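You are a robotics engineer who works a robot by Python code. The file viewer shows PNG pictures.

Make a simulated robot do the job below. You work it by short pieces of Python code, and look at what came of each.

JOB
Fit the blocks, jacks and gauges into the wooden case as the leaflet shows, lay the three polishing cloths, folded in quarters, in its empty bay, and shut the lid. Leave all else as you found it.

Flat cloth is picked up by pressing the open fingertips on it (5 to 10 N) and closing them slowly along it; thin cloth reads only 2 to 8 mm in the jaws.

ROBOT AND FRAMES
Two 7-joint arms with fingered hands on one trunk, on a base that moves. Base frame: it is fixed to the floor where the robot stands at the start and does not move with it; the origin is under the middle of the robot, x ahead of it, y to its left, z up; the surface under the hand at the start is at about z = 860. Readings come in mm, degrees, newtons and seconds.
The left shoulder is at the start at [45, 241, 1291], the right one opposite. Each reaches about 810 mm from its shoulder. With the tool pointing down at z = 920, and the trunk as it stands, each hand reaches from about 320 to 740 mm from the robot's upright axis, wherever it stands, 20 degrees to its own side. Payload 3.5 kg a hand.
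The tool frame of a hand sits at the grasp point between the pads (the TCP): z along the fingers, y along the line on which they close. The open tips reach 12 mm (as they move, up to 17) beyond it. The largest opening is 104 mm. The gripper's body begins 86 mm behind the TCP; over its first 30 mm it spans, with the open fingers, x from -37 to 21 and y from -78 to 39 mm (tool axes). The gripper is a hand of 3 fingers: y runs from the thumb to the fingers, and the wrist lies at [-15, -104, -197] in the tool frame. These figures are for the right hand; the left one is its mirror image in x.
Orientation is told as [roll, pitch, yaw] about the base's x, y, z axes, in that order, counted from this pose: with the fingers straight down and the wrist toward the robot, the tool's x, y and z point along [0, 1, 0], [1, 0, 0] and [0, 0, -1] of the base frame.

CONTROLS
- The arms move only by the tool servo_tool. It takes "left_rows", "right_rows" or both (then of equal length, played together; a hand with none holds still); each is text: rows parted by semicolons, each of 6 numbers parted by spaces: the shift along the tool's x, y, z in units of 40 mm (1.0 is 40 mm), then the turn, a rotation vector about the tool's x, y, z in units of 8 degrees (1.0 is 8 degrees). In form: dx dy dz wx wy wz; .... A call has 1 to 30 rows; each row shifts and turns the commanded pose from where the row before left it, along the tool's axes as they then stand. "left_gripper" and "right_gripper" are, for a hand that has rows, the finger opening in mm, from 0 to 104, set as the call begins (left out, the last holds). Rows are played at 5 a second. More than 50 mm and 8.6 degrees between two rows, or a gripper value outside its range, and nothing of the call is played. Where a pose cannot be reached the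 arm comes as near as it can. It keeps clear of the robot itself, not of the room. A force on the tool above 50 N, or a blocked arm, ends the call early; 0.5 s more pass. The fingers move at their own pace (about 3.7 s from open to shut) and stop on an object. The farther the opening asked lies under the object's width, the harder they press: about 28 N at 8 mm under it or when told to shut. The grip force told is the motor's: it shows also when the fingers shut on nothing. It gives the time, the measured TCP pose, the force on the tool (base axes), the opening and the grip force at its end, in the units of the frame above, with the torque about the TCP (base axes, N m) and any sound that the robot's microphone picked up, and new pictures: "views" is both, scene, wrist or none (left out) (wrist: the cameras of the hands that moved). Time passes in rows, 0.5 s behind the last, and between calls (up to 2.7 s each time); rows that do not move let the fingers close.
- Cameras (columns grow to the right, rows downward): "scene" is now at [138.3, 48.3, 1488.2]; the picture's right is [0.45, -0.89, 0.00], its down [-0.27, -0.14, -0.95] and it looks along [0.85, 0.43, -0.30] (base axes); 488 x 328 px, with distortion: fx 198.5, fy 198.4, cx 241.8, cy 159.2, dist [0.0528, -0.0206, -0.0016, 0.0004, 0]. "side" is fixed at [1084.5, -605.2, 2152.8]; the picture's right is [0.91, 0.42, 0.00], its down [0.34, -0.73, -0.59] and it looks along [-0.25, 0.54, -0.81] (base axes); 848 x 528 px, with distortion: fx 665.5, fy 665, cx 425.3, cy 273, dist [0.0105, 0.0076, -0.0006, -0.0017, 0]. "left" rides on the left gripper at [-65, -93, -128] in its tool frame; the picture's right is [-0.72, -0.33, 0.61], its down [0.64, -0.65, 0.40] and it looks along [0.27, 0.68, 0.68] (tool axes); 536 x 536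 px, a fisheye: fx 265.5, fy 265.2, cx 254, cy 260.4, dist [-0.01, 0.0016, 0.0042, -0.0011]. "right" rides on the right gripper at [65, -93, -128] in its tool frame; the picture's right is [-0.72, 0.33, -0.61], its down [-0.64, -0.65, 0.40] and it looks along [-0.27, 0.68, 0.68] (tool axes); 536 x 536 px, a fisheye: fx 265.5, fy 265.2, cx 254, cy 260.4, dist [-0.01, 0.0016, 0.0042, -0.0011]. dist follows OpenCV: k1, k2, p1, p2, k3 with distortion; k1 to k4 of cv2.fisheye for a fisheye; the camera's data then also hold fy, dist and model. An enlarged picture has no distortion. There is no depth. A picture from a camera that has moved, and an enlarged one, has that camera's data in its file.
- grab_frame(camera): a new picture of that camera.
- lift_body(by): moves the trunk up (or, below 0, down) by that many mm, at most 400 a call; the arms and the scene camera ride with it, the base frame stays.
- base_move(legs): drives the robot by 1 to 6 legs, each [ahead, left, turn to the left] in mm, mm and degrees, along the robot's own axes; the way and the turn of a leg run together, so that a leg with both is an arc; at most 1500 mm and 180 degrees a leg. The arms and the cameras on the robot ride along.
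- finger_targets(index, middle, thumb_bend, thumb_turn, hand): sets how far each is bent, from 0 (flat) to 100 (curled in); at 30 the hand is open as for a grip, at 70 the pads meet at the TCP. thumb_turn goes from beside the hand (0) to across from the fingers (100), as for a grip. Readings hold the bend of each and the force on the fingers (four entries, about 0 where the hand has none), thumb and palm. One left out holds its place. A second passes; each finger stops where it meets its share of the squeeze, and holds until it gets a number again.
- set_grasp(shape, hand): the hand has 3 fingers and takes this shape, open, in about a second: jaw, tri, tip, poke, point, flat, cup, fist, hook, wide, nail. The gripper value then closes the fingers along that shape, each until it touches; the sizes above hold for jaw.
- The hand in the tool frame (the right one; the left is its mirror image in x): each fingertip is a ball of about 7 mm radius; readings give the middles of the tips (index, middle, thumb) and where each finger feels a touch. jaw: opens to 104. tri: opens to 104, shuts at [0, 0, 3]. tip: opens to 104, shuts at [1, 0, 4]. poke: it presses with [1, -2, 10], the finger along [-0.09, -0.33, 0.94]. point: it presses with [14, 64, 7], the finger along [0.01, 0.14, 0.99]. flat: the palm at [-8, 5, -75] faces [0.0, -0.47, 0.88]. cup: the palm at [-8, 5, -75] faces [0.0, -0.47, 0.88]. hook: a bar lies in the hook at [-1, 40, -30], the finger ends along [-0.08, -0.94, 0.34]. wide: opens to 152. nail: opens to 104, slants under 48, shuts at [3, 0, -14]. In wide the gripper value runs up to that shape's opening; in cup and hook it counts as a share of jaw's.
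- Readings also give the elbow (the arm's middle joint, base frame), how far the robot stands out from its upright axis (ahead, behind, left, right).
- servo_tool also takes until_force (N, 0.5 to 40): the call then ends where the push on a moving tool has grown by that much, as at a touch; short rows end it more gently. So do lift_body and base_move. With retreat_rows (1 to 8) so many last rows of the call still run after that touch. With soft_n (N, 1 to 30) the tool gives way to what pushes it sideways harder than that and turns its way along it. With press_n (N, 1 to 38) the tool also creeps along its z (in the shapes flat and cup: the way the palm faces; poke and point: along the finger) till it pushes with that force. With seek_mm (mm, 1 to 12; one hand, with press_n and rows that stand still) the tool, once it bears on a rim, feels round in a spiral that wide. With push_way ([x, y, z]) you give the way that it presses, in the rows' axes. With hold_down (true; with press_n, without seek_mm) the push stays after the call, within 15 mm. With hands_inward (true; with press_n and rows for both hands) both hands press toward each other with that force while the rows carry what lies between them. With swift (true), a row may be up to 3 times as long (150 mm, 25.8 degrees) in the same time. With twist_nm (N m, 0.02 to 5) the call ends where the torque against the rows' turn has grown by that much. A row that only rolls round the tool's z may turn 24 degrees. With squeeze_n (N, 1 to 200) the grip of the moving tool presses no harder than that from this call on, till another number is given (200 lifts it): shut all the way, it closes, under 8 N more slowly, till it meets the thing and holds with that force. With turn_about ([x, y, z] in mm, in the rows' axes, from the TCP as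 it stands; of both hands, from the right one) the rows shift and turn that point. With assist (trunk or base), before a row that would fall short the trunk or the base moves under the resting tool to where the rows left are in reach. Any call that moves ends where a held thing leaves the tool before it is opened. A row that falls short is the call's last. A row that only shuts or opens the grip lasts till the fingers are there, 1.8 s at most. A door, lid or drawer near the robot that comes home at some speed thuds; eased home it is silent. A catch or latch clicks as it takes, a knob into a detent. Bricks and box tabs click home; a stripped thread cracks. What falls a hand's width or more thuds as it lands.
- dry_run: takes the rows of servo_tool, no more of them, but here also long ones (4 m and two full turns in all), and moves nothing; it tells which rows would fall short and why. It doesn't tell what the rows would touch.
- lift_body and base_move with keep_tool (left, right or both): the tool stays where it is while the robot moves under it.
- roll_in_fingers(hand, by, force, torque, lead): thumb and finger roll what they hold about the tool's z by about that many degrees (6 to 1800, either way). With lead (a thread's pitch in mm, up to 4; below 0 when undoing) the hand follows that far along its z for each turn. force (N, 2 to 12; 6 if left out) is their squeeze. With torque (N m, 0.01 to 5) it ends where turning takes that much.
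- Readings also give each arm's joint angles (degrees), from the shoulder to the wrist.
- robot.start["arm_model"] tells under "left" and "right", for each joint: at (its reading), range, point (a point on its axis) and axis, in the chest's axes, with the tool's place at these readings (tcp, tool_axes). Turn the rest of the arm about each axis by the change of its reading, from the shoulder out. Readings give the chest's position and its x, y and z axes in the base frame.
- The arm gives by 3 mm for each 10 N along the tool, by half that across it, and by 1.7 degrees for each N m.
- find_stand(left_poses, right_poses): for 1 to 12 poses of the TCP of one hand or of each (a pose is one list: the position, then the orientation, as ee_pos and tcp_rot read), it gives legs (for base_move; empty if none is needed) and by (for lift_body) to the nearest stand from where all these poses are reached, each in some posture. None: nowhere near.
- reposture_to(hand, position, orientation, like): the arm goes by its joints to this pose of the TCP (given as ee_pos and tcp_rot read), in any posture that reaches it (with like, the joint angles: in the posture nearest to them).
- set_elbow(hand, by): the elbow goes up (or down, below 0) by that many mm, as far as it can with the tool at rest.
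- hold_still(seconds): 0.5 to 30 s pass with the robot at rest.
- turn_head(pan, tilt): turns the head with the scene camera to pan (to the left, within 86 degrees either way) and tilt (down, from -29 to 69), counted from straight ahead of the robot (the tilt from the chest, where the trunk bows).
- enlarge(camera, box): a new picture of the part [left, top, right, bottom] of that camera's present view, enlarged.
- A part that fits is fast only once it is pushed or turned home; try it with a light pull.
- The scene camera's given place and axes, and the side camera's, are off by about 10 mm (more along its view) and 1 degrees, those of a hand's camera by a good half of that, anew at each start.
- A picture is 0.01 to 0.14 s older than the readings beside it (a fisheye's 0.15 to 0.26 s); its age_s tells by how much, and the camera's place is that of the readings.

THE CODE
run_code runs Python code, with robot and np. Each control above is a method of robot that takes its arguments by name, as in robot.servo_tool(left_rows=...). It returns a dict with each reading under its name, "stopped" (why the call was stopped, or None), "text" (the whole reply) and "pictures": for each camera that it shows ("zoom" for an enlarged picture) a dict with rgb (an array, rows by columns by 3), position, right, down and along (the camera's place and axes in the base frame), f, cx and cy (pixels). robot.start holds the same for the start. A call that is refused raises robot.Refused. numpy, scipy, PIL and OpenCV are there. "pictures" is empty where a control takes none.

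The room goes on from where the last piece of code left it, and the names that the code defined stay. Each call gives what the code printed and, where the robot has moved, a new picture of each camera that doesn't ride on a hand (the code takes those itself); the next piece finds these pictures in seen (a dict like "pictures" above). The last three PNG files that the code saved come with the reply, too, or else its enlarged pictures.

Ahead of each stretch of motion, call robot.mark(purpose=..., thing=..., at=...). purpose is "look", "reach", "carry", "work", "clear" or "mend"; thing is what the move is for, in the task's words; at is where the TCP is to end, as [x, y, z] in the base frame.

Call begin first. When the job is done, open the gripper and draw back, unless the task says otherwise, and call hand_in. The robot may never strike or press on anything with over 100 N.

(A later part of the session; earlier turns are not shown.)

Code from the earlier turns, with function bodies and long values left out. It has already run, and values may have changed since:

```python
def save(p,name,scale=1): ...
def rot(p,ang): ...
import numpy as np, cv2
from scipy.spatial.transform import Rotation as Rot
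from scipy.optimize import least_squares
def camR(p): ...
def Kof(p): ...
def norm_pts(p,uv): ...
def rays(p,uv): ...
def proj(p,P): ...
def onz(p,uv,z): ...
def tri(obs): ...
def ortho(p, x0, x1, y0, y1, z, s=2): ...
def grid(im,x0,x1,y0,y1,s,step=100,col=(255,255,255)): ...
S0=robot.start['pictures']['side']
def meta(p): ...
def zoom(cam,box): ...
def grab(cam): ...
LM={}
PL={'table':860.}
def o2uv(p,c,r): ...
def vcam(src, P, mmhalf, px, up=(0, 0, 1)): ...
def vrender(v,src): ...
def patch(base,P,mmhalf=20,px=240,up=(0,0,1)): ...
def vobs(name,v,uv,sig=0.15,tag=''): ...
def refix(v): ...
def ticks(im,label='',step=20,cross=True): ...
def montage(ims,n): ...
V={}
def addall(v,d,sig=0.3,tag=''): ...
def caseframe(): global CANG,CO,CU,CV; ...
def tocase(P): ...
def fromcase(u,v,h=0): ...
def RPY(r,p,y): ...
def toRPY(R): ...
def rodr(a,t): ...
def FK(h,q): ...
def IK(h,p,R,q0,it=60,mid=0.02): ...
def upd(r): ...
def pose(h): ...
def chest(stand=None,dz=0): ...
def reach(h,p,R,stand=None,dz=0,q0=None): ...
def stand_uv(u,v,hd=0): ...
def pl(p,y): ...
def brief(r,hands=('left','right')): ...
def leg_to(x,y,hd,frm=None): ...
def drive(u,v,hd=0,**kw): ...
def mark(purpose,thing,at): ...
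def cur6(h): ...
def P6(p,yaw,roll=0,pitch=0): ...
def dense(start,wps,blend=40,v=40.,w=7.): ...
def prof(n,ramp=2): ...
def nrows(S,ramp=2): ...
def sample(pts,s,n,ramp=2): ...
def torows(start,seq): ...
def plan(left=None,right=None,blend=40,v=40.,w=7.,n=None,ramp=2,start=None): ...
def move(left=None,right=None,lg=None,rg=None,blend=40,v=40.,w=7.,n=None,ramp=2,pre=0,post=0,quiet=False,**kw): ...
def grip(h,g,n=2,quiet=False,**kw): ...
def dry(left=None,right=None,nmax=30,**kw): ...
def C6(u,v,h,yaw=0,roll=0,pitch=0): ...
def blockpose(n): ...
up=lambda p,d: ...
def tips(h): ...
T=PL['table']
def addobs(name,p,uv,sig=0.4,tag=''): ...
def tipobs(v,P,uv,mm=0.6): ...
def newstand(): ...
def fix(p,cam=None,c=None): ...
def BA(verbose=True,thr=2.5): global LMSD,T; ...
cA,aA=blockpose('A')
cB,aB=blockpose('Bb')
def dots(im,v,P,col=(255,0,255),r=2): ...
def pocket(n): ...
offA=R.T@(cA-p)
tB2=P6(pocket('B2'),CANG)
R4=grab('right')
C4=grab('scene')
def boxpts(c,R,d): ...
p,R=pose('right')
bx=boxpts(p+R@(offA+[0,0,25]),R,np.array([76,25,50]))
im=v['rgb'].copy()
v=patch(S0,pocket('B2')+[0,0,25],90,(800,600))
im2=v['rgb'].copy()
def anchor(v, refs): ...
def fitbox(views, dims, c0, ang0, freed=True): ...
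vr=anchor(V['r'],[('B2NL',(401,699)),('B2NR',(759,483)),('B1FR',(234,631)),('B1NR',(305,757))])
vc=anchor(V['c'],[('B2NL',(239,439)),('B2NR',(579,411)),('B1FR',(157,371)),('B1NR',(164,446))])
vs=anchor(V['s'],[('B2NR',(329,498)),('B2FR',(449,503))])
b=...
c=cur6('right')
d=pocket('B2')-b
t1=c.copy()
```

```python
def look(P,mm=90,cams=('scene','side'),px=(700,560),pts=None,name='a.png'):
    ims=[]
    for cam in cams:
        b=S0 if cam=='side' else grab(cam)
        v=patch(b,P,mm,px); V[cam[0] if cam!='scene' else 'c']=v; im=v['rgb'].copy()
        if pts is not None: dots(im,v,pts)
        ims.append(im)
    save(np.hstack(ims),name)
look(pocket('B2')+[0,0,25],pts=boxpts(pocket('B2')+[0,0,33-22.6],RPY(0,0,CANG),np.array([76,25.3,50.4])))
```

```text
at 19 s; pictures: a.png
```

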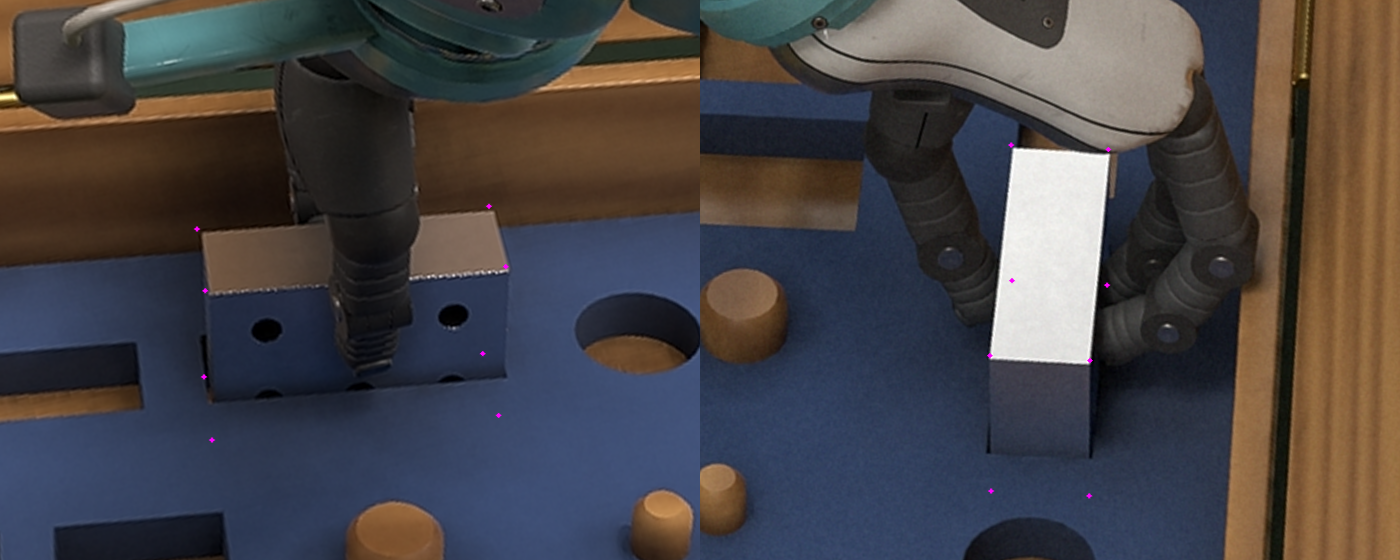

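```python
p,R=pose('right'); vs=refix(V['s'])
def onplane(v,uv,P0,n):
    d=rays(v,uv); t=((np.array(P0)-v['position'])@n)/(d@n); return v['position']+d*t[:,None]
print('knuckles',(onplane(vs,[(521,267),(468,333),(558,240),(250,258)],p+R@[-19,0,0],R[:,0])-p)@R)
def cyl(v,im,c,r,z,col=(255,0,255),n=24):
    a=np.linspace(0,2*np.pi,n,endpoint=False); dots(im,v,np.stack([c[0]+r*np.cos(a),c[1]+r*np.sin(a),np.full(n,z)],1),col,1)
ims=[]
Cn=grab('scene')
for b,n in ((Cn,'jackL'),(S0,'jackL'),(S0,'jackR')):
    v=patch(b,LM[n]-[0,0,25],40,500); im=v['rgb'].copy()
    for rr,h in ((12,52),(12,43),(16,32),(16,0)): cyl(v,im,LM[n],rr,T+h)
    ims.append(im)
save(np.hstack(ims),'a.png')
gJR=P6(up(LM['jackR'],-1.5),CANG-25,0,-5)
gB=P6(up(cB,-10),aB-90,0,-7)
c=cur6('right')
dry(right=[up(c,80),up(gJR,110),gJR,up(gJR,90),C6(45,-35,140,5,0,-5),C6(45,-35,58,5,0,-5)])
dry(left=[up(gB,70),gB,up(gB,110),C6(45,200,130,0,0,-7),C6(45,200,46,0,0,-7)])
```

```text
knuckles [[-19.   42.6 -30.6]
 [-19.   29.6  -5.7]
 [-19.   51.7 -40.9]
 [-19.  -25.8 -29.3]]
right waypoints at rows [2, 13, 16, 18, 27, 31]
every row is in reach
right fingertips at the last pose, as now bent (base frame): [[846.0, 460.0, 914.0], [850.0, 443.0, 915.0], [814.0, 447.0, 913.0]]
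left waypoints at rows [11, 13, 16, 27, 31]
left hand would fall short: row 28, 29, 30 (row 28: the arm would meet the other arm; short by 23.0 mm and 0.0 degrees; the last pose is in reach with the trunk moved by -50.0 mm; with assist the robot looks for a place from which the rows are in reach)
left fingertips at the last pose, as now bent (base frame): [[854.0, 687.0, 911.0], [852.0, 704.0, 910.0], [738.0, 675.0, 898.0]]
at 19 s; pictures: scene, side, a.png
```

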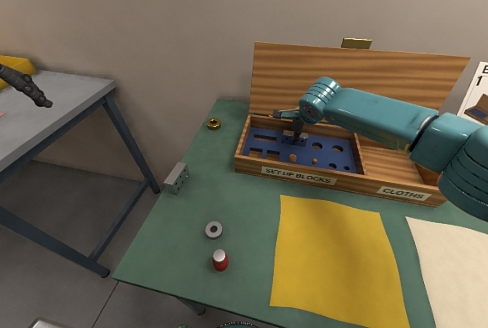

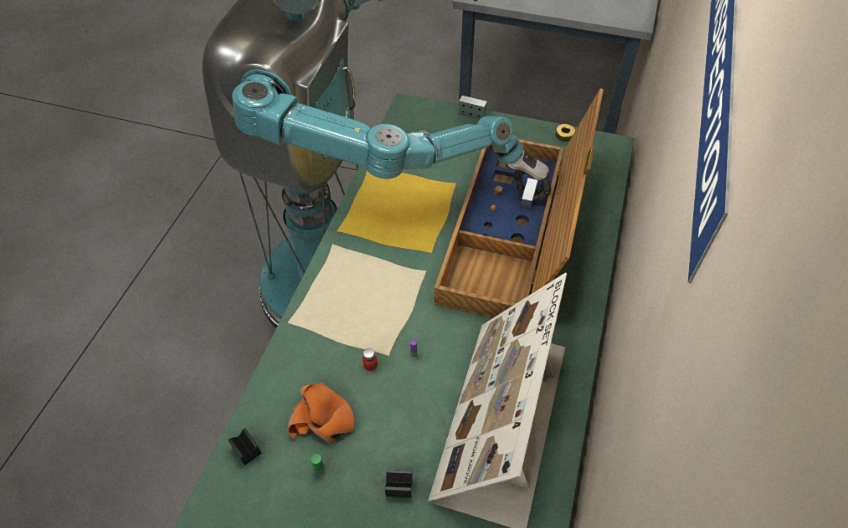

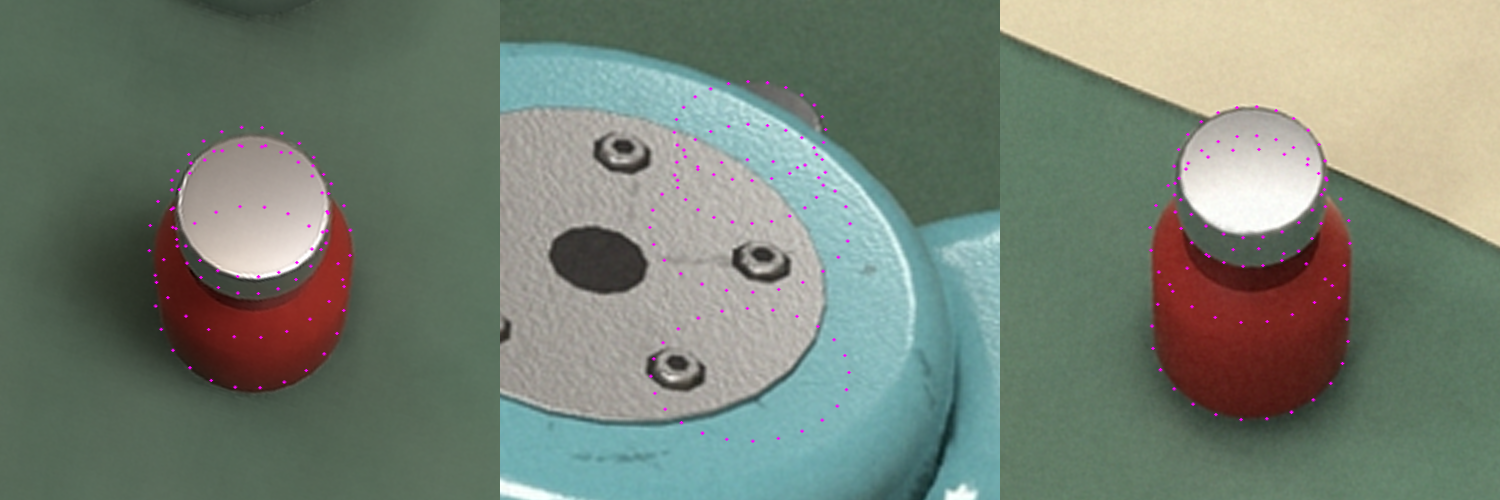

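```python
def rows_call(h,seq,g=None,**kw):
    a={h+'_rows':'; '.join(torows(cur6(h),[np.array(s,float) for s in seq]))}
    if g is not None: a[h+'_gripper']=g
    r=upd(robot.servo_tool(**a,**kw)); brief(r,(h,)); return r
def sh(c,du=0,dv=0,dz=0,dyaw=0):
    c=np.array(c,float); c[:3]+=CU*du+CV*dv+[0,0,dz]
    if len(c)>3: c[5]+=dyaw
    return c
c=cur6('right')
mark('clear','first steel block',sh(c,-3,0,40)[:3])
rows_call('right',[sh(c,-1.5,0,0.5),sh(c,-3,0,1),sh(c,-3,0,6),sh(c,-3,0,20),sh(c,-3,0,40)],32)
c=cur6('right')
mark('reach','second steel block',gB[:3])
r=move(right=[sh(c,-20,0,70),up(gJR,120),up(gJR,45)],left=[up(gB,120),up(gB,45)],rg=42,lg=46,blend=60)
print(r['left_fingertips'])
L3=grab('left'); v=patch(L3,cB+[0,0,0],130,(1200,900)); V['l']=v; im=v['rgb'].copy(); dots(im,v,[LM['Bb'+k] for k in '1234']); dots(im,v,tips('left'),(0,255,0)); save(im,'a.png')
save(L3,'b.png',1.5)
```

```text
t=20.7 stopped=None base=[138.9, 524.9, 8.5]
 right pos [808.9, 587.2, 943.4] uvh [ 43.8 102.3  82. ] rot [0.1, 0.3, 9.0] F [-0.2, 0.6, 0.6] T [-0.08, 0.02, -0.04] gap 33.2 grip 0.1 elbow [541.0, 333.0, 1169.0] q [92.0, 7.4, -92.2, 57.2, -124.0, 62.5, -120.9]
  right joints allow a turn about the tool's z of: [40.0, -30.0]
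rows 21 t=25.4 stopped=None base=[138.9, 524.9, 8.5]
 left pos [541.0, 859.8, 946.6] uvh [-178.9  412.9   85.2] rot [0.2, -7.0, -85.6] F [-0.1, 0.1, 0.6] T [0.04, -0.04, 0.01] gap 44.5 grip 0.0 elbow [277.0, 1014.0, 1053.0] q [45.2, 49.5, -25.2, 93.0, 100.5, -93.5, -66.4]
 right pos [656.7, -6.5, 956.7] uvh [-197.9 -460.9   95.3] rot [0.0, -5.0, -16.3] F [-0.2, -0.3, 0.4] T [0.04, 0.01, 0.03] gap 38.2 grip 0.1 elbow [262.0, -5.0, 1198.0] q [93.7, 100.5, -97.3, 101.3, -117.1, 43.0, -140.6]
  left joints allow a turn about the tool's z of: [120.0, -200.0]
  right joints allow a turn about the tool's z of: [170.0, -10.0]
[[-5.8, 29.4, 4.2], [11.7, 30.1, 3.6], [-0.3, -31.4, 3.6]]
at 25 s; pictures: scene, side, a.png, b.png
```

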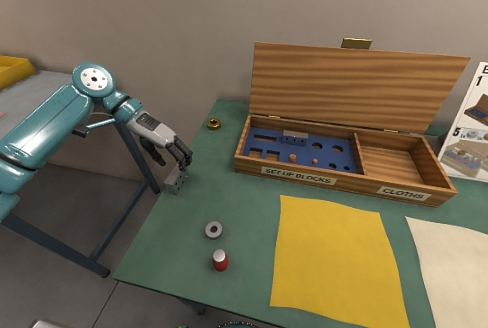

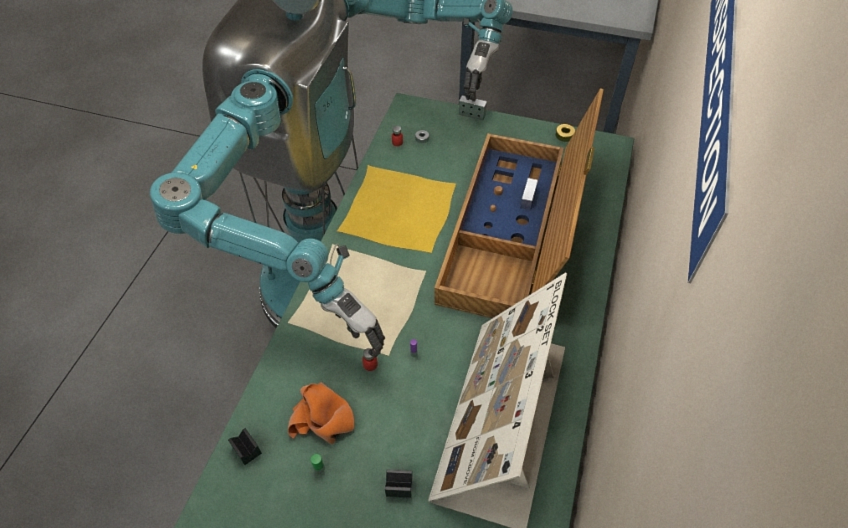

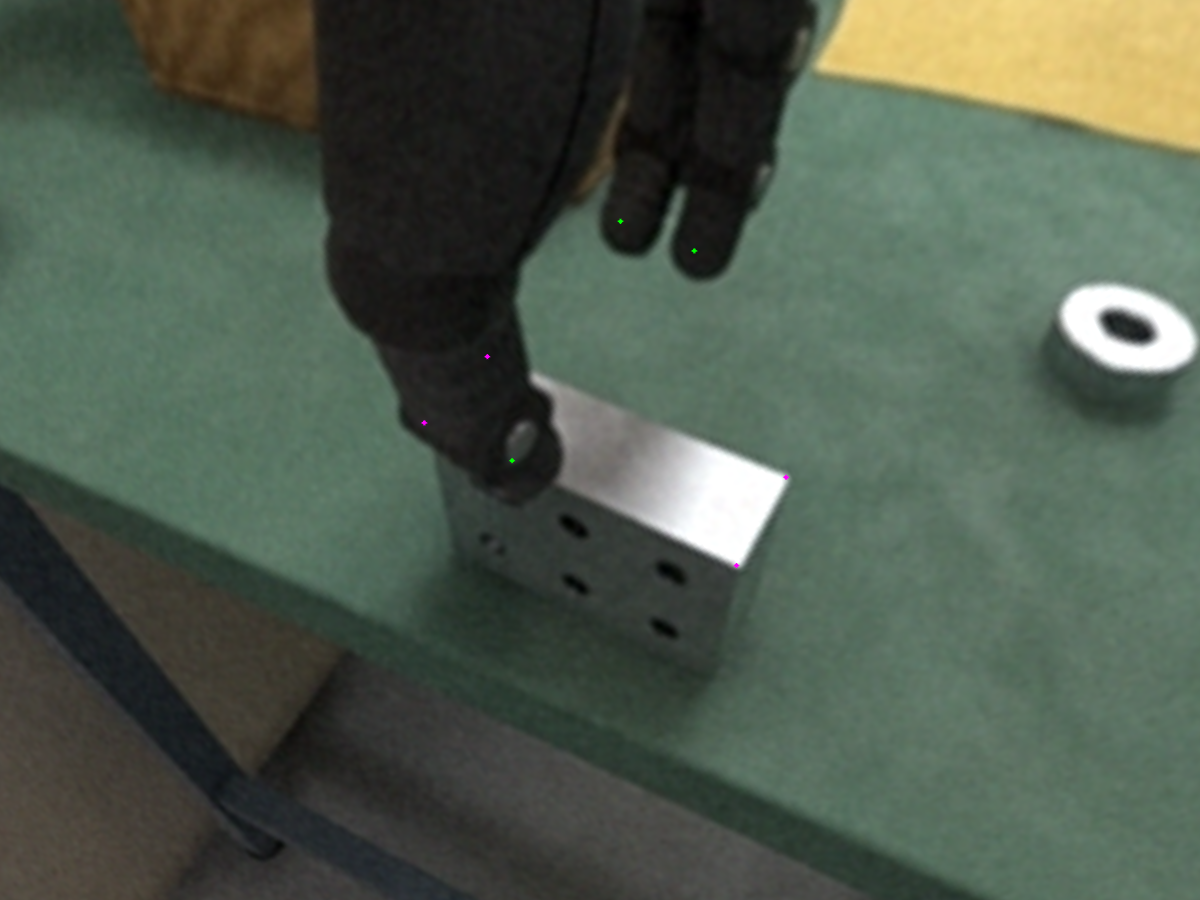

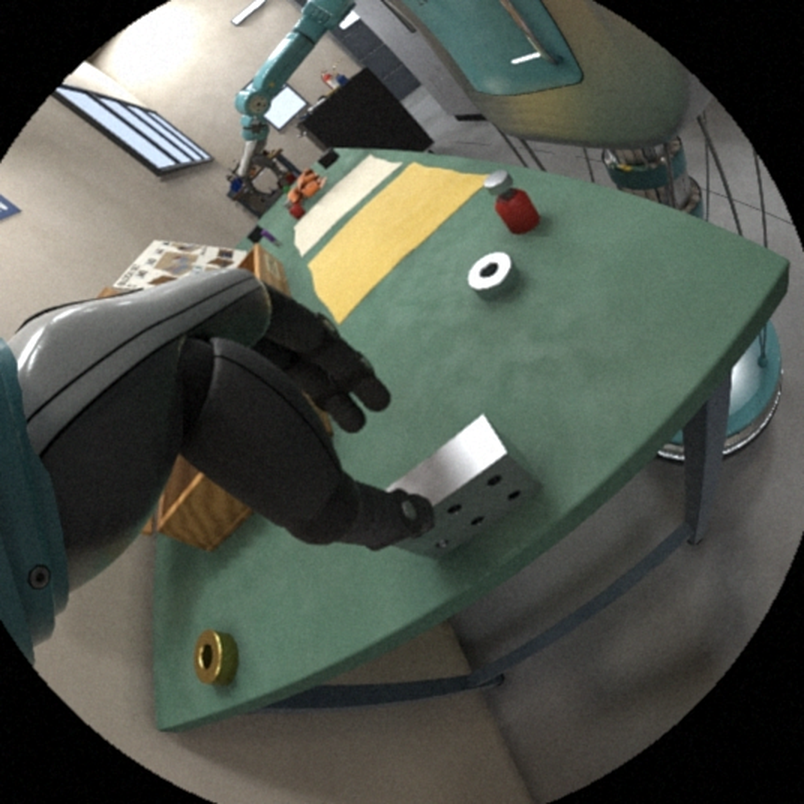

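```python
addall(V['l'],dict(Bb1=(786,477),Bb4=(737,567),silver=(1127,326),yFL=(816,71)),0.4,'l3')
r=move(left=gB,v=25)
r=grip('left',14,n=5)
p,R=pose('left'); offB=R.T@(cB-p); print(offB)
tB1=P6(pocket('B1'),CANG,0,-7); tB1[2]=T+8+(p[2]-T)
mark('carry','second steel block',tB1[:3])
c=cur6('left')
r=move(left=[up(c,100),up(tB1,100),up(tB1,24)],blend=[50,30],v=36)
look(pocket('B1')+[0,0,25],px=(800,600),pts=[LM['B1'+k] for k in('NL','FL','FR','NR')],name='b.png')
look(pocket('B1')+[0,0,25],cams=('left',),px=(900,700),pts=[LM['B1'+k] for k in('NL','FL','FR','NR')])
```

```text
rows 5 t=26.9 stopped=None base=[138.9, 524.9, 8.5]
 left pos [540.3, 859.8, 900.2] uvh [-179.6  413.    38.8] rot [0.1, -7.0, -85.6] F [0.2, 0.6, 0.0] T [-0.07, 0.02, -0.01] gap 44.5 grip 0.1 elbow [269.0, 1007.0, 1038.0] q [40.8, 48.2, -26.2, 90.2, 97.7, -90.1, -71.8]
  left joints allow a turn about the tool's z of: [120.0, -140.0]
t=29.3 stopped=None base=[138.9, 524.9, 8.5]
 left pos [540.3, 859.8, 900.0] uvh [-179.6  413.    38.6] rot [-0.4, -7.1, -85.4] F [0.7, -0.1, -0.7] T [-0.06, 0.08, -0.02] gap 19.5 grip 18.3 elbow [271.0, 1007.0, 1038.0] q [41.1, 48.0, -26.3, 89.8, 97.9, -90.4, -71.6]
  left_mean force: [0.37, 0.47, -0.42]
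  left_touch: [[-6.2, 13.5, 3.6], [11.4, 13.4, 2.8], [0.2, -12.6, 3.5]]
  right_mean force: [-0.15, -0.19, 0.36]
  left joints allow a turn about the tool's z of: [120.0, -140.0]
  tips [[-6.6, 17.3, 4.0], [10.3, 18.1, 3.7], [0.3, -18.2, 3.0]] ff [10.7, 5.8, 0.1, 0.0, 16.5, 0.0]
[  0.1   1.2 -10.9]
rows 20 t=33.8 stopped=None base=[138.9, 524.9, 8.5]
 left pos [794.0, 681.9, 933.8] uvh [ 43.7 198.2  72.4] rot [-0.1, -7.3, 8.3] F [-0.5, -0.5, -6.1] T [0.06, 0.0, 0.06] gap 19.5 grip 19.3 elbow [430.0, 820.0, 1057.0] q [65.8, 5.4, -49.8, 68.3, 15.1, -73.5, 43.8]
  left_touch: [[-5.8, 12.3, 2.7], [11.1, 11.3, 3.5], [0.7, -13.2, 3.1]]
  left joints allow a turn about the tool's z of: [70.0, -50.0]
at 34 s; pictures: scene, side, b.png, a.png
```

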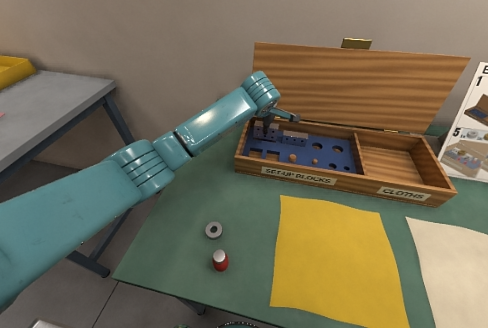

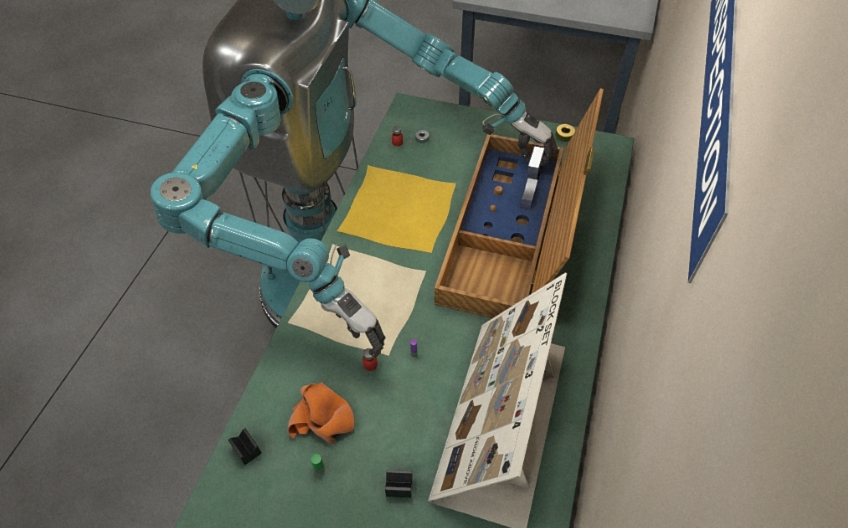

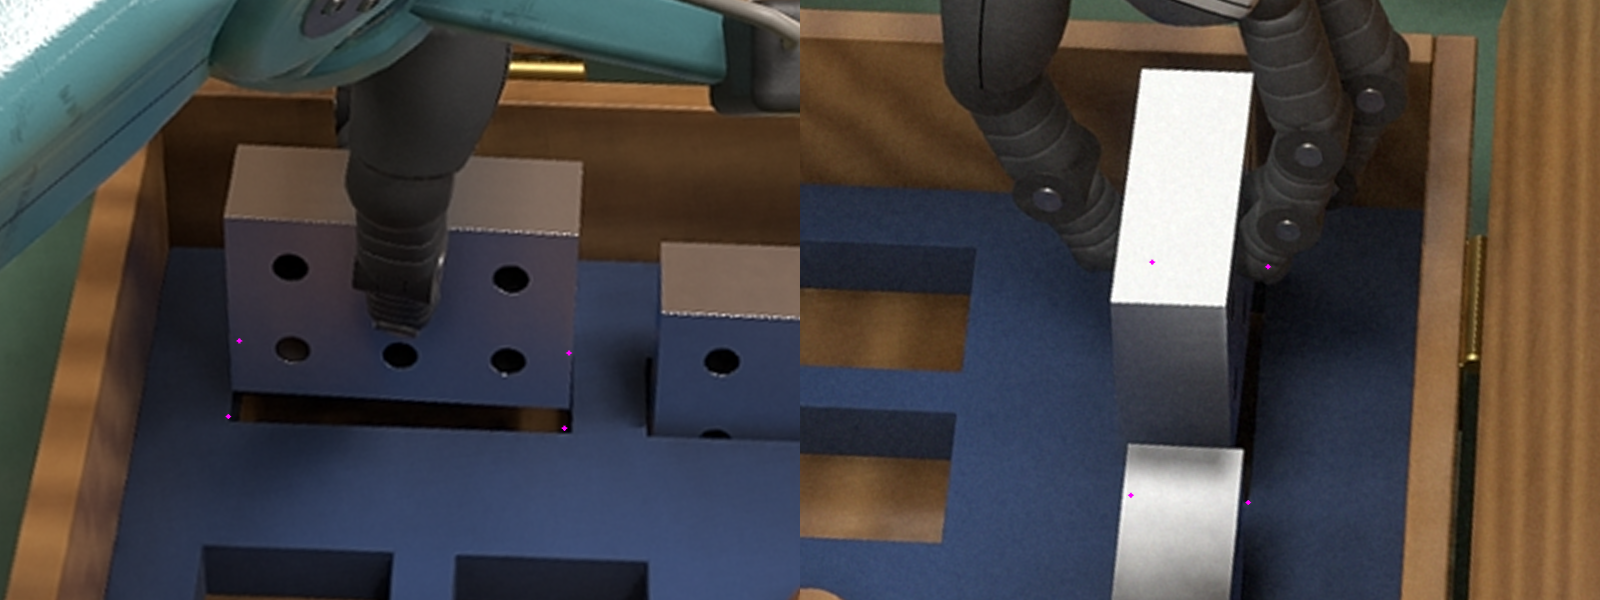

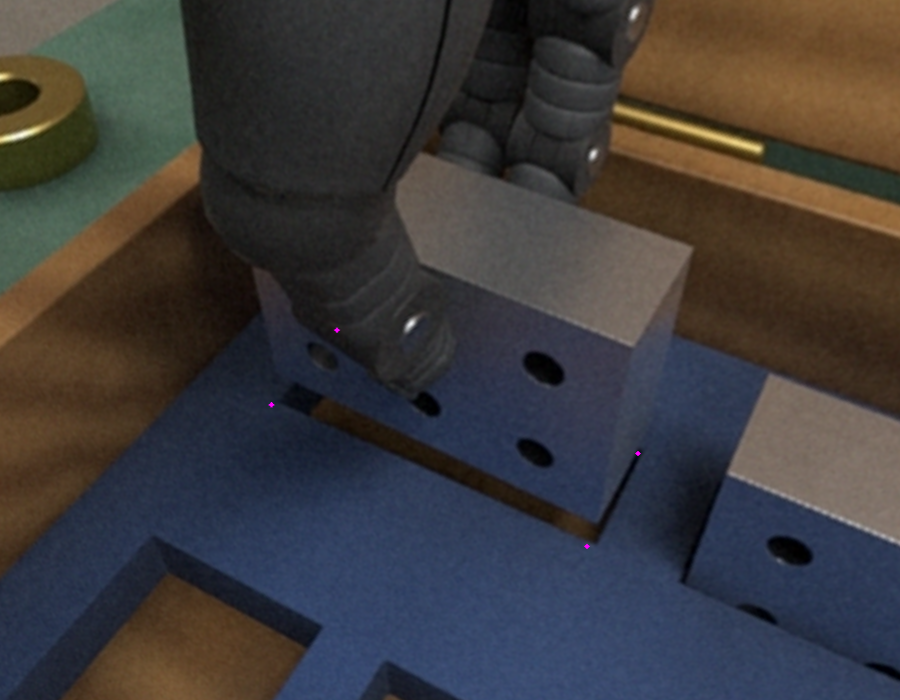

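```python
rl=[('B1NR',(596,543)),('B1NL',(279,401)),('B2NL',(683,581)),('V1FL',(156,535)),('V1FR',(322,626)),('V2FL',(385,660))]
addall(V['l'],dict(rl),0.5,'l4')
vl=anchor(V['l'],rl)
vc=anchor(V['c'],[('B1NL',(232,421)),('B1NR',(571,433)),('B2NL',(647,435)),('V1FL',(203,545)),('V1FR',(392,552)),('V2FL',(455,554)),('V2FR',(648,562))])
vs=anchor(V['s'],[('V1FL',(176,248)),('V1FR',(163,372)),('V2FL',(155,412)),('V2FR',(142,543))])
b,x=fitbox([(vl,{(1,-1,1):(692,247),(-1,-1,1):(633,347),(-1,-1,-1):(599,523)}),
 (vc,{(1,1,1):(237,144),(1,-1,1):(583,162),(-1,-1,1):(579,236),(-1,1,1):(224,217),(-1,1,-1):(232,393),(-1,-1,-1):(570,408)}),
 (vs,{(-1,1,1):(342,69),(1,1,1):(454,73),(1,-1,1):(426,306),(-1,-1,1):(311,302)})],(25.3,76.2,50.4),pocket('B1')+[0,0,32],CANG,freed=False)
print(tocase(pocket('B1')))
```

```text
anchor left [11.4 -5.3] spread 5.8 px/mm 4.9
  anchor scene [4.6 4. ] spread 2.3 px/mm 4.4
  anchor side [1.7 0.9] spread 1.4 px/mm 4.3
centre [ 42.2 198.7  57.6] bottom [ 43.  198.8  32.4] tilt about u,v [ 0.2 -1.8] yaw -1.11 dims [25.3 76.2 50.4] rms 0.16
[ 45.3 199.1  22.6]
at 34 s; pictures: none, as the robot has not moved
```

```python
def corrected(h,b,target,tilt=(0,0),yaw=0):
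    p,R=pose(h); dR=rodr([0,0,1],-np.radians(yaw))@Rot.from_rotvec(-np.radians(tilt[0]*CU+tilt[1]*CV)).as_matrix()
    tg=np.array(target,float); tg[2]=b[2]
    return np.concatenate([tg+dR@(p-b),toRPY(dR@R)])
t1=corrected('left',b,pocket('B1'),x[3:5],x[5]); print(t1,cur6('left'))
r=move(left=[up(t1,-5),up(t1,-28.5)],blend=2,v=5,w=1.5,ramp=1,until_force=8)
look(pocket('B1')+[0,0,25],pts=boxpts(pocket('B1')+[0,0,33-22.6],RPY(0,0,CANG),np.array([76,25.3,50.4])))
```

```text
[797.5 682.9 933.8  -0.3  -5.5   9.4] [794.  681.9 933.8  -0.1  -7.3   8.3]
rows 8 t=35.7 stopped=None base=[138.9, 524.9, 8.5]
 left pos [797.8, 683.1, 907.9] uvh [ 47.6 198.8  46.5] rot [-0.2, -5.9, 9.4] F [0.8, 1.0, -1.1] T [-0.02, 0.13, 0.01] gap 20.0 grip 20.9 elbow [430.0, 811.0, 1054.0] q [65.0, 3.7, -49.9, 62.9, 14.3, -70.4, 44.2]
  left_touch: [[-6.1, 12.6, 3.5], [10.4, 12.0, 3.7], [-0.1, -13.6, 2.4]]
  left joints allow a turn about the tool's z of: [70.0, -50.0]
at 36 s; pictures: scene, side, a.png
```

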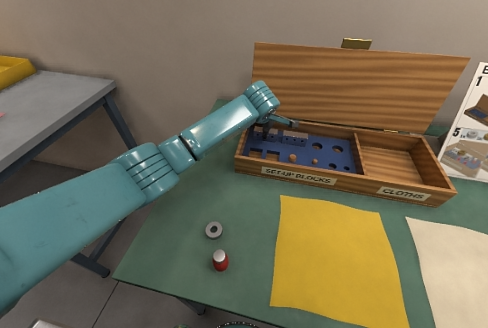

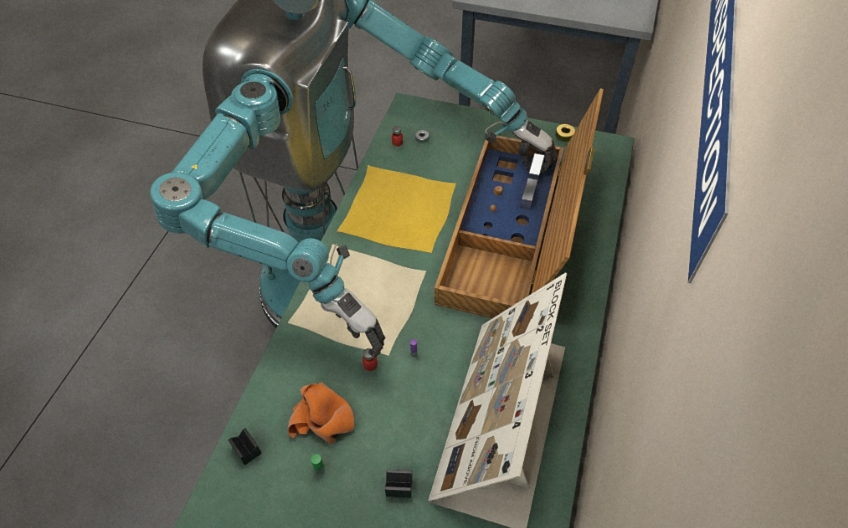

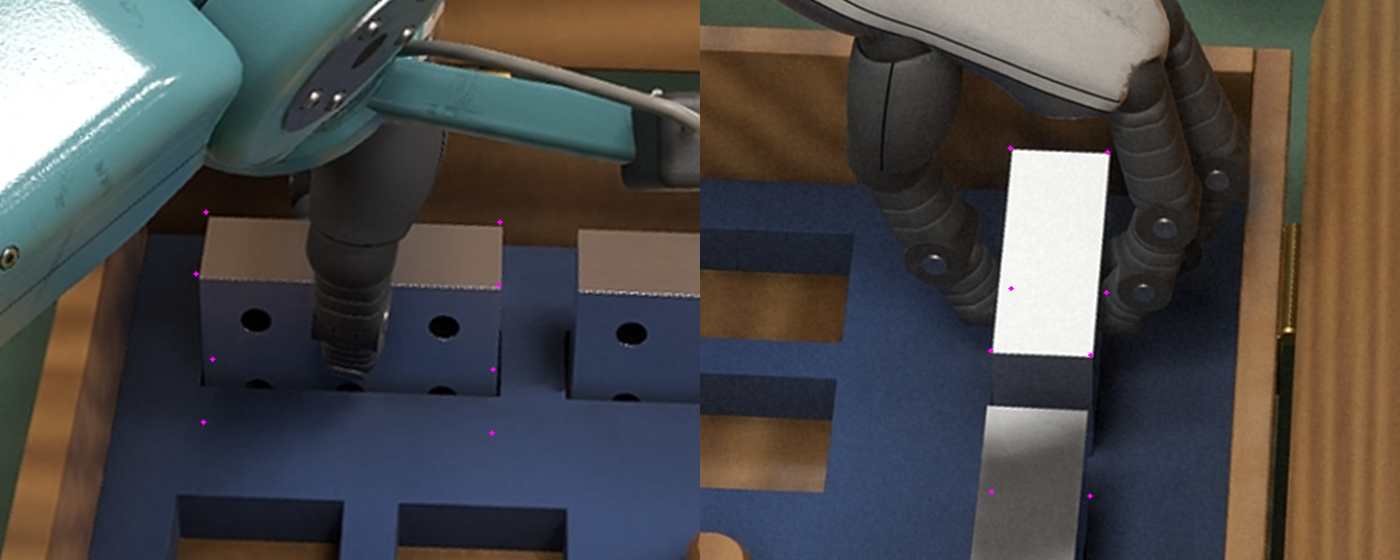

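```python
R5=grab('right'); v=patch(R5,LM['jackR']+[0,0,0],110,(900,700)); V['r']=v; im=v['rgb'].copy()
for rr,h in ((12,52),(12,42),(16,0)): cyl(v,im,LM['jackR'],rr,T+h)
cyl(v,im,LM['purple'],7,T+52); dots(im,v,[LM['cFR']]); dots(im,v,tips('right'),(0,255,0)); save(im,'a.png')
c=cur6('left')
for yaw in (-60,-80):
    g=P6(up(LM['jackL'],-1.5),CANG+yaw,0,-3)
    dry(left=[up(c,80),up(g,90),g,up(g,90)])
    print(reach('left',g[:3],RPY(*g[3:]),q0=[20,45,-26,120,70,-90,-30]))
```

```text
left waypoints at rows [4, 21, 25, 31]
left hand would fall short: row 17, 18, 19, 20 (row 17: joint 4 at its end (1 is at the shoulder); short by 11.0 mm and 1.0 degrees; the last pose is in reach with the trunk moved by 150.0 mm; with assist the robot looks for a place from which the rows are in reach)
left fingertips at the last pose, as now bent (base frame): [[400.0, 641.0, 998.0], [414.0, 651.0, 999.0], [383.0, 672.0, 998.0]]
(array([ 14.5,  41.4, -35.5, 142. ,  40.1, -83.5,   8. ]), 111.0, array([190.1, 965.1, 967.8]))
left waypoints at rows [3, 21, 25, 31]
left hand would fall short: row 19, 20, 21 (row 19: joint 4 at its end (1 is at the shoulder); short by 12.0 mm and 2.0 degrees; the last pose is in reach with the trunk moved by 100.0 mm; with assist the robot looks for a place from which the rows are in reach)
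left fingertips at the last pose, as now bent (base frame): [[394.0, 640.0, 998.0], [410.0, 645.0, 999.0], [389.0, 675.0, 998.0]]
(array([ 22.3,  42.6, -35.4, 142. ,  60.1, -80.5, -11.5]), 36.2, array([218.9, 974.6, 980.8]))
at 36 s; pictures: scene, side, a.png
```

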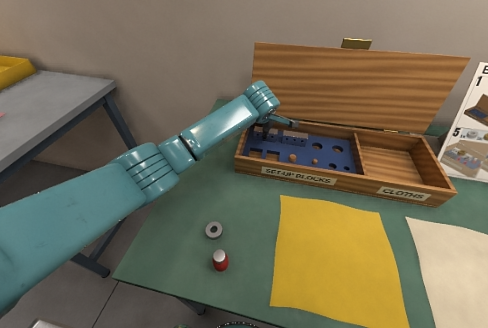

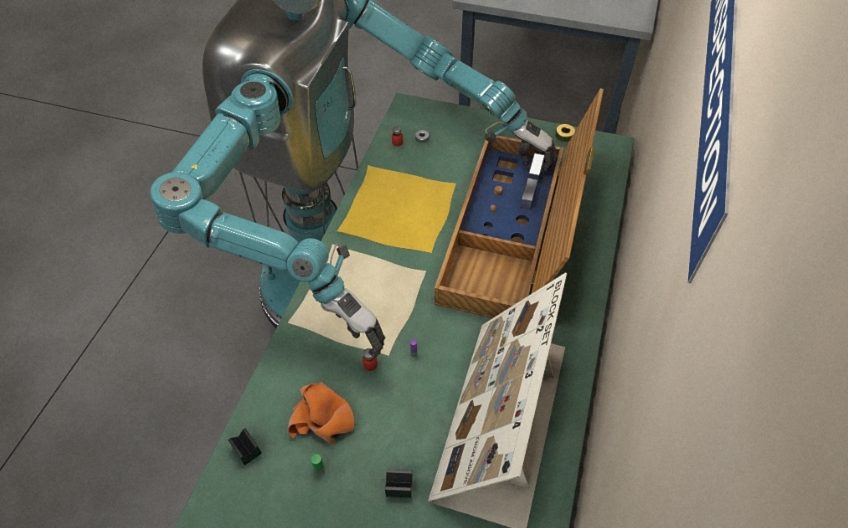

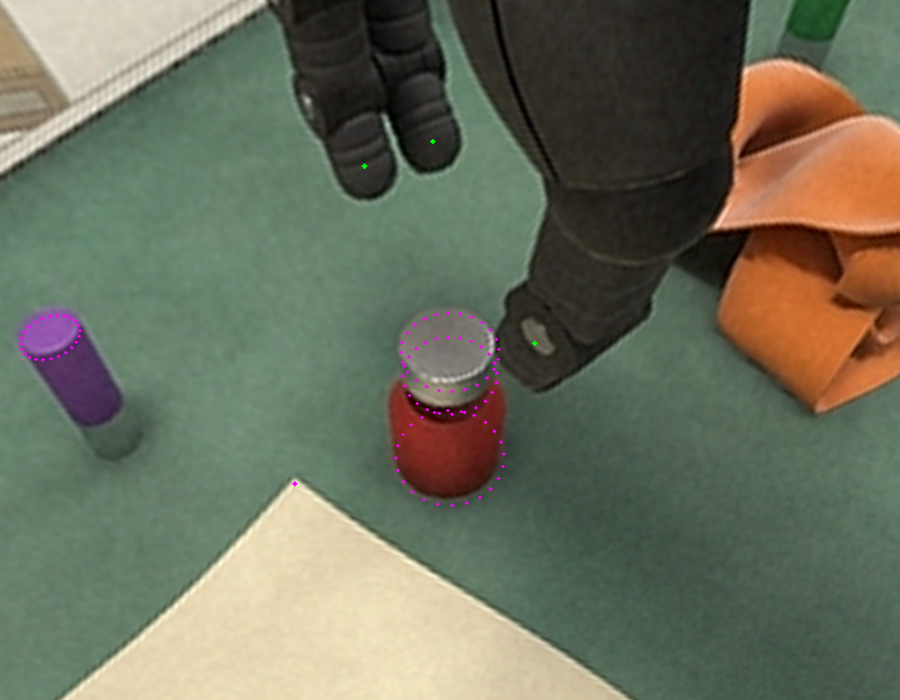

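```python
addall(V['r'],dict(jackR=(446,345),purple=(51,330),cFR=(295,479)),0.4,'r5')
BA(False); print(LM['jackR'],LM['jackL'],tocase(LM['J1']),tocase(LM['J2']))
s2=stand_uv(-625,-90)
for yaw in (-40,-60,-75):
    for hh in (0,90): print(yaw,hh,reach('left',up(LM['jackL'],hh),RPY(0,-3,CANG+yaw),s2,q0=[20,45,-26,120,70,-90,-30]))
print(reach('left',fromcase(45,28,58),RPY(0,-3,CANG-10),s2,q0=[60,10,-50,60,15,-70,44]))
c=cur6('left')
mark('clear','second steel block',sh(c,-2,0,40)[:3])
rows_call('left',[sh(c,-1,0,0.5),sh(c,-2,0,1),sh(c,-2,0,6),sh(c,-2,0,20),sh(c,-2,0,40)],32)
def grasp6(P,yaw,pitch,off,h):
    R=RPY(0,pitch,yaw); o=np.array(off,float)*([-1,1,1] if h=='left' else 1)
    return P6(np.array(P)-R@o,yaw,0,pitch)
gJR=grasp6(up(LM['jackR'],-5),CANG-25,-3,(-2,1,3.5),'right'); print(gJR,tocase(gJR[:3]))
```

```text
[661.   -8.5 912.5] [394.5 659.6 912.5] [45.5 27.9 23. ] [ 45.3 -35.   23. ]
-40 0 (array([-36.1,  38.4,  42.7, 142. ,  76.8, -74.5, -28. ]), 17.9, array([  36.3,  718.2, 1023.2]))
-40 90 (array([-28.7,  46.9,  57.8, 142. ,  92. , -85.9, -14.4]), 51.8, array([  70.5,  758.5, 1039.4]))
-60 0 (array([-33.1,  47. ,  40. , 136.3,  90. , -77.9, -45.8]), 0.0, array([  61.9,  753.3, 1040. ]))
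-60 90 (array([-25.7,  53.4,  52.8, 140.2, 102.9, -88. , -32.7]), 0.0, array([  92. ,  781.2, 1055.7]))
-75 0 (array([-30. ,  54.3,  35.5, 131. ,  97.9, -80.7, -58. ]), 0.0, array([  86. ,  779.2, 1057.4]))
-75 90 (array([-22.8,  59.1,  47.2, 134.7, 109.8, -90.4, -45.6]), 0.0, array([ 111.4,  798.4, 1072.4]))
(array([ 65.5,  14.9, -48.4,  69. ,  30.4, -68.5,  27.8]), 0.0, array([ 456. ,  639.3, 1059.4]))
t=37.3 stopped=None base=[138.9, 524.9, 8.5]
 left pos [796.0, 682.3, 945.3] uvh [ 44.  198.8  84.8] rot [-0.2, -5.8, 9.4] F [-0.4, 0.5, -0.1] T [-0.06, -0.07, -0.04] gap 31.8 grip 0.1 elbow [436.0, 814.0, 1066.0] q [67.5, 4.0, -48.3, 66.2, 15.8, -75.7, 42.9]
  left joints allow a turn about the tool's z of: [70.0, -50.0]
[660.5  -6.3 911.    0.   -3.  -16.1] [-196.6 -460.5   50.4]
at 37 s; pictures: scene, side
```

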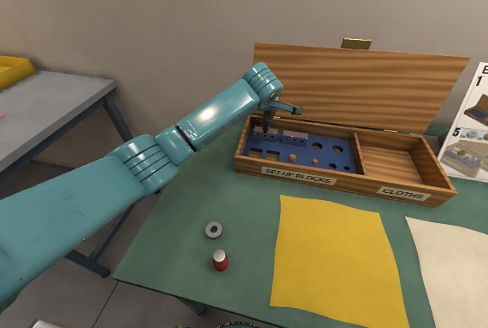

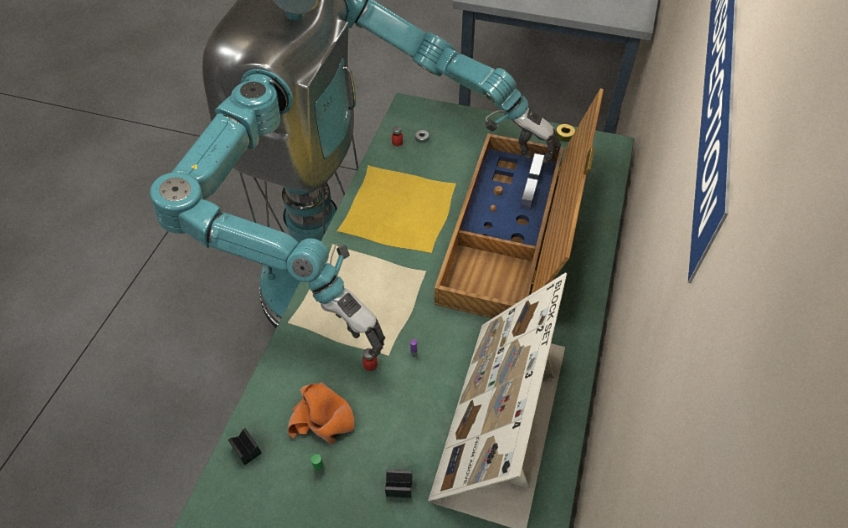

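```python
gJL=grasp6(up(LM['jackL'],-5),CANG-75,-3,(-2,1,3.5),'left')
wl=sh(gJL,0,240,50); c=cur6('left')
dry(left=[sh(c,-30,0,50),up(wl,30),wl])
mark('reach','first jack',gJR[:3])
r=move(left=[sh(c,-30,0,50),up(wl,40),wl],right=[up(gJR,25),gJR],lg=42,blend=[50,50])
r=grip('right',12,n=5,squeeze_n=18)
look(up(LM['jackR'],-15),60,cams=('right','side'),pts=[LM['jackR']])
```

```text
left waypoints at rows [3, 27, 31]
every row is in reach
left fingertips at the last pose, as now bent (base frame): [[358.0, 872.0, 960.0], [374.0, 878.0, 960.0], [344.0, 917.0, 959.0]]
rows 16 t=41.1 stopped=None base=[138.9, 524.9, 8.5]
 left pos [354.5, 895.4, 963.9] uvh [-359.1  477.7  103.4] rot [-0.4, -2.8, -65.8] F [0.1, 0.3, 0.3] T [0.0, 0.01, -0.01] gap 40.2 grip 0.0 elbow [69.0, 1008.0, 1038.0] q [-20.2, 51.7, 41.5, 133.1, 102.4, -93.6, -49.7]
 right pos [660.5, -6.4, 911.8] uvh [-196.6 -460.6   51.3] rot [0.0, -3.1, -16.3] F [0.1, 0.3, 0.9] T [-0.04, 0.08, -0.02] gap 38.2 grip 0.2 elbow [282.0, -3.0, 1195.0] q [89.7, 96.6, -101.4, 96.9, -119.2, 37.0, -137.0]
  left joints allow a turn about the tool's z of: [170.0, -30.0]
  right joints allow a turn about the tool's z of: [150.0, -10.0]
t=43.0 stopped=None base=[138.9, 524.9, 8.5]
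 right pos [660.4, -6.3, 911.5] uvh [-196.6 -460.5   51. ] rot [0.0, -3.1, -16.3] F [-0.2, 0.7, 1.0] T [0.01, 0.06, 0.0] gap 16.8 grip 16.7 elbow [282.0, -3.0, 1195.0] q [89.7, 96.6, -101.5, 96.9, -119.2, 36.9, -137.0]
  left_mean force: [-0.08, 0.51, -0.02]
  right_mean force: [-0.13, 0.37, 0.95]
  right_touch: [[3.5, 11.8, 4.7], [-7.9, 11.1, 2.8], [-0.3, -9.6, 3.5]]
  right joints allow a turn about the tool's z of: [150.0, -10.0]
  tips [[4.9, 15.8, 4.2], [-10.9, 15.9, 3.6], [0.0, -14.6, 2.7]] ff [10.3, 5.3, 0.1, 0.0, 15.3, 0.1]
at 43 s; pictures: scene, side, a.png
```

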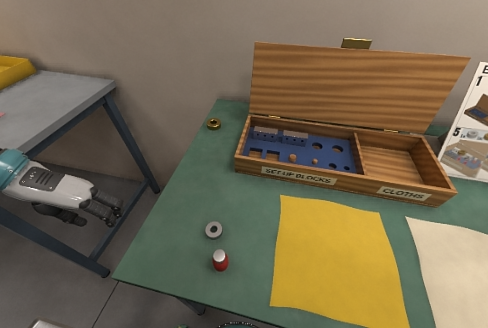

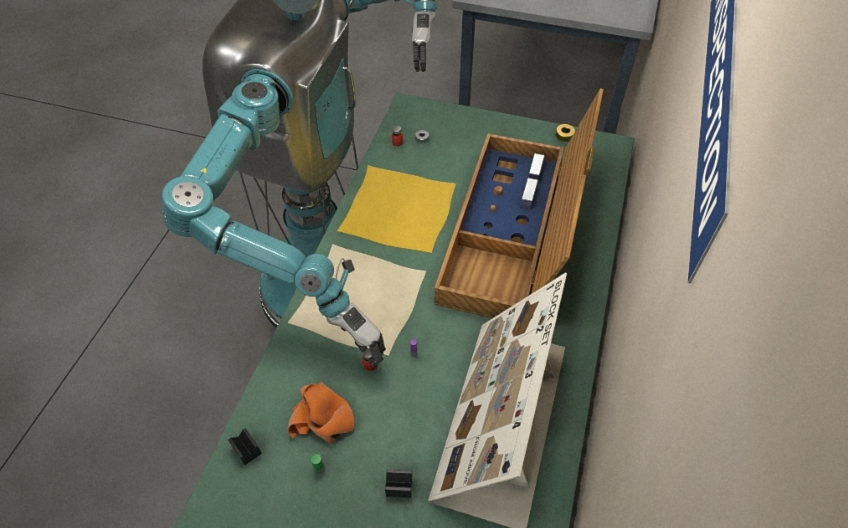

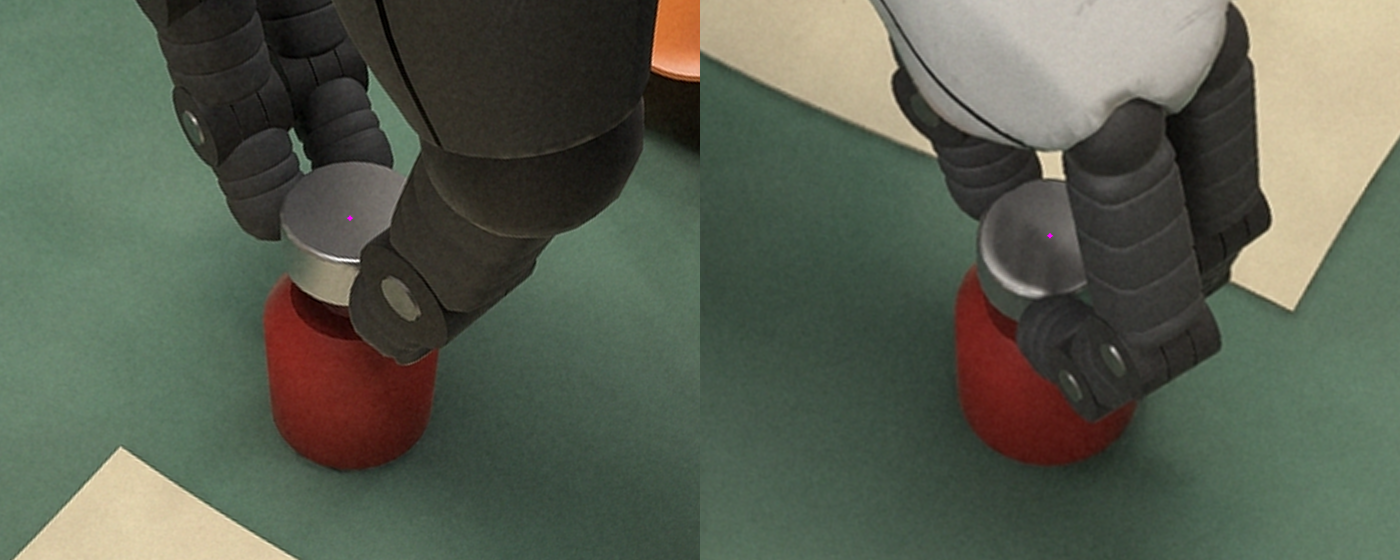

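```python
def carry_to(h,objP,target,yaw,pitch=None):
    # tool pose that brings the held point objP over target, at the same height
    p,R=pose(h); o=R.T@(np.array(objP)-p); c=cur6(h); R2=RPY(c[3],c[4],yaw)
    t=np.array(target,float); t[2]=objP[2]
    return P6(t-R2@o,yaw,c[3],c[4])
tJ2=carry_to('right',LM['jackR'],LM['J2'],CANG+3); c=cur6('right')
mark('carry','first jack',up(tJ2,8)[:3])
r=move(right=[up(c,100),up(tJ2,105),up(tJ2,31)],blend=[35,30],v=38)
def circ(c,r,z,n=36):
    a=np.linspace(0,2*np.pi,n,endpoint=False); return np.stack([c[0]+r*np.cos(a),c[1]+r*np.sin(a),np.full(n,z)],1)
def look2(P,mm,cams,pts=None,px=(560,640),name='a.png'):
    ims=[]
    for cam in cams:
        b=S0 if cam=='side' else grab(cam)
        v=patch(b,P,mm,px); V[cam[0] if cam!='scene' else 'c']=v; im=v['rgb'].copy()
        if pts is not None: dots(im,v,pts,r=1)
        ims.append(im)
    save(np.hstack(ims),name)
F=PL['foam']
look2(LM['J2']+[0,0,25],40,('scene','side','right'),np.vstack([circ(LM['J2'],17,F),circ(LM['J2'],16,T+31),circ(LM['J2'],12,T+83)]))
```

```text
rows 20 t=47.4 stopped=None base=[138.9, 524.9, 8.5]
 right pos [830.8, 454.1, 942.3] uvh [ 43.1 -32.1  81.8] rot [0.2, -3.5, 12.3] F [0.1, 0.2, -1.9] T [-0.04, 0.06, -0.01] gap 16.0 grip 14.6 elbow [531.0, 211.0, 1165.0] q [90.5, 30.9, -91.1, 74.6, -125.5, 55.1, -127.9]
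  right_touch: [[2.8, 11.1, 3.9], [-8.8, 11.1, 3.0], [-0.8, -10.2, 3.0]]
  right joints allow a turn about the tool's z of: [70.0, -20.0]
at 47 s; pictures: scene, side, a.png
```

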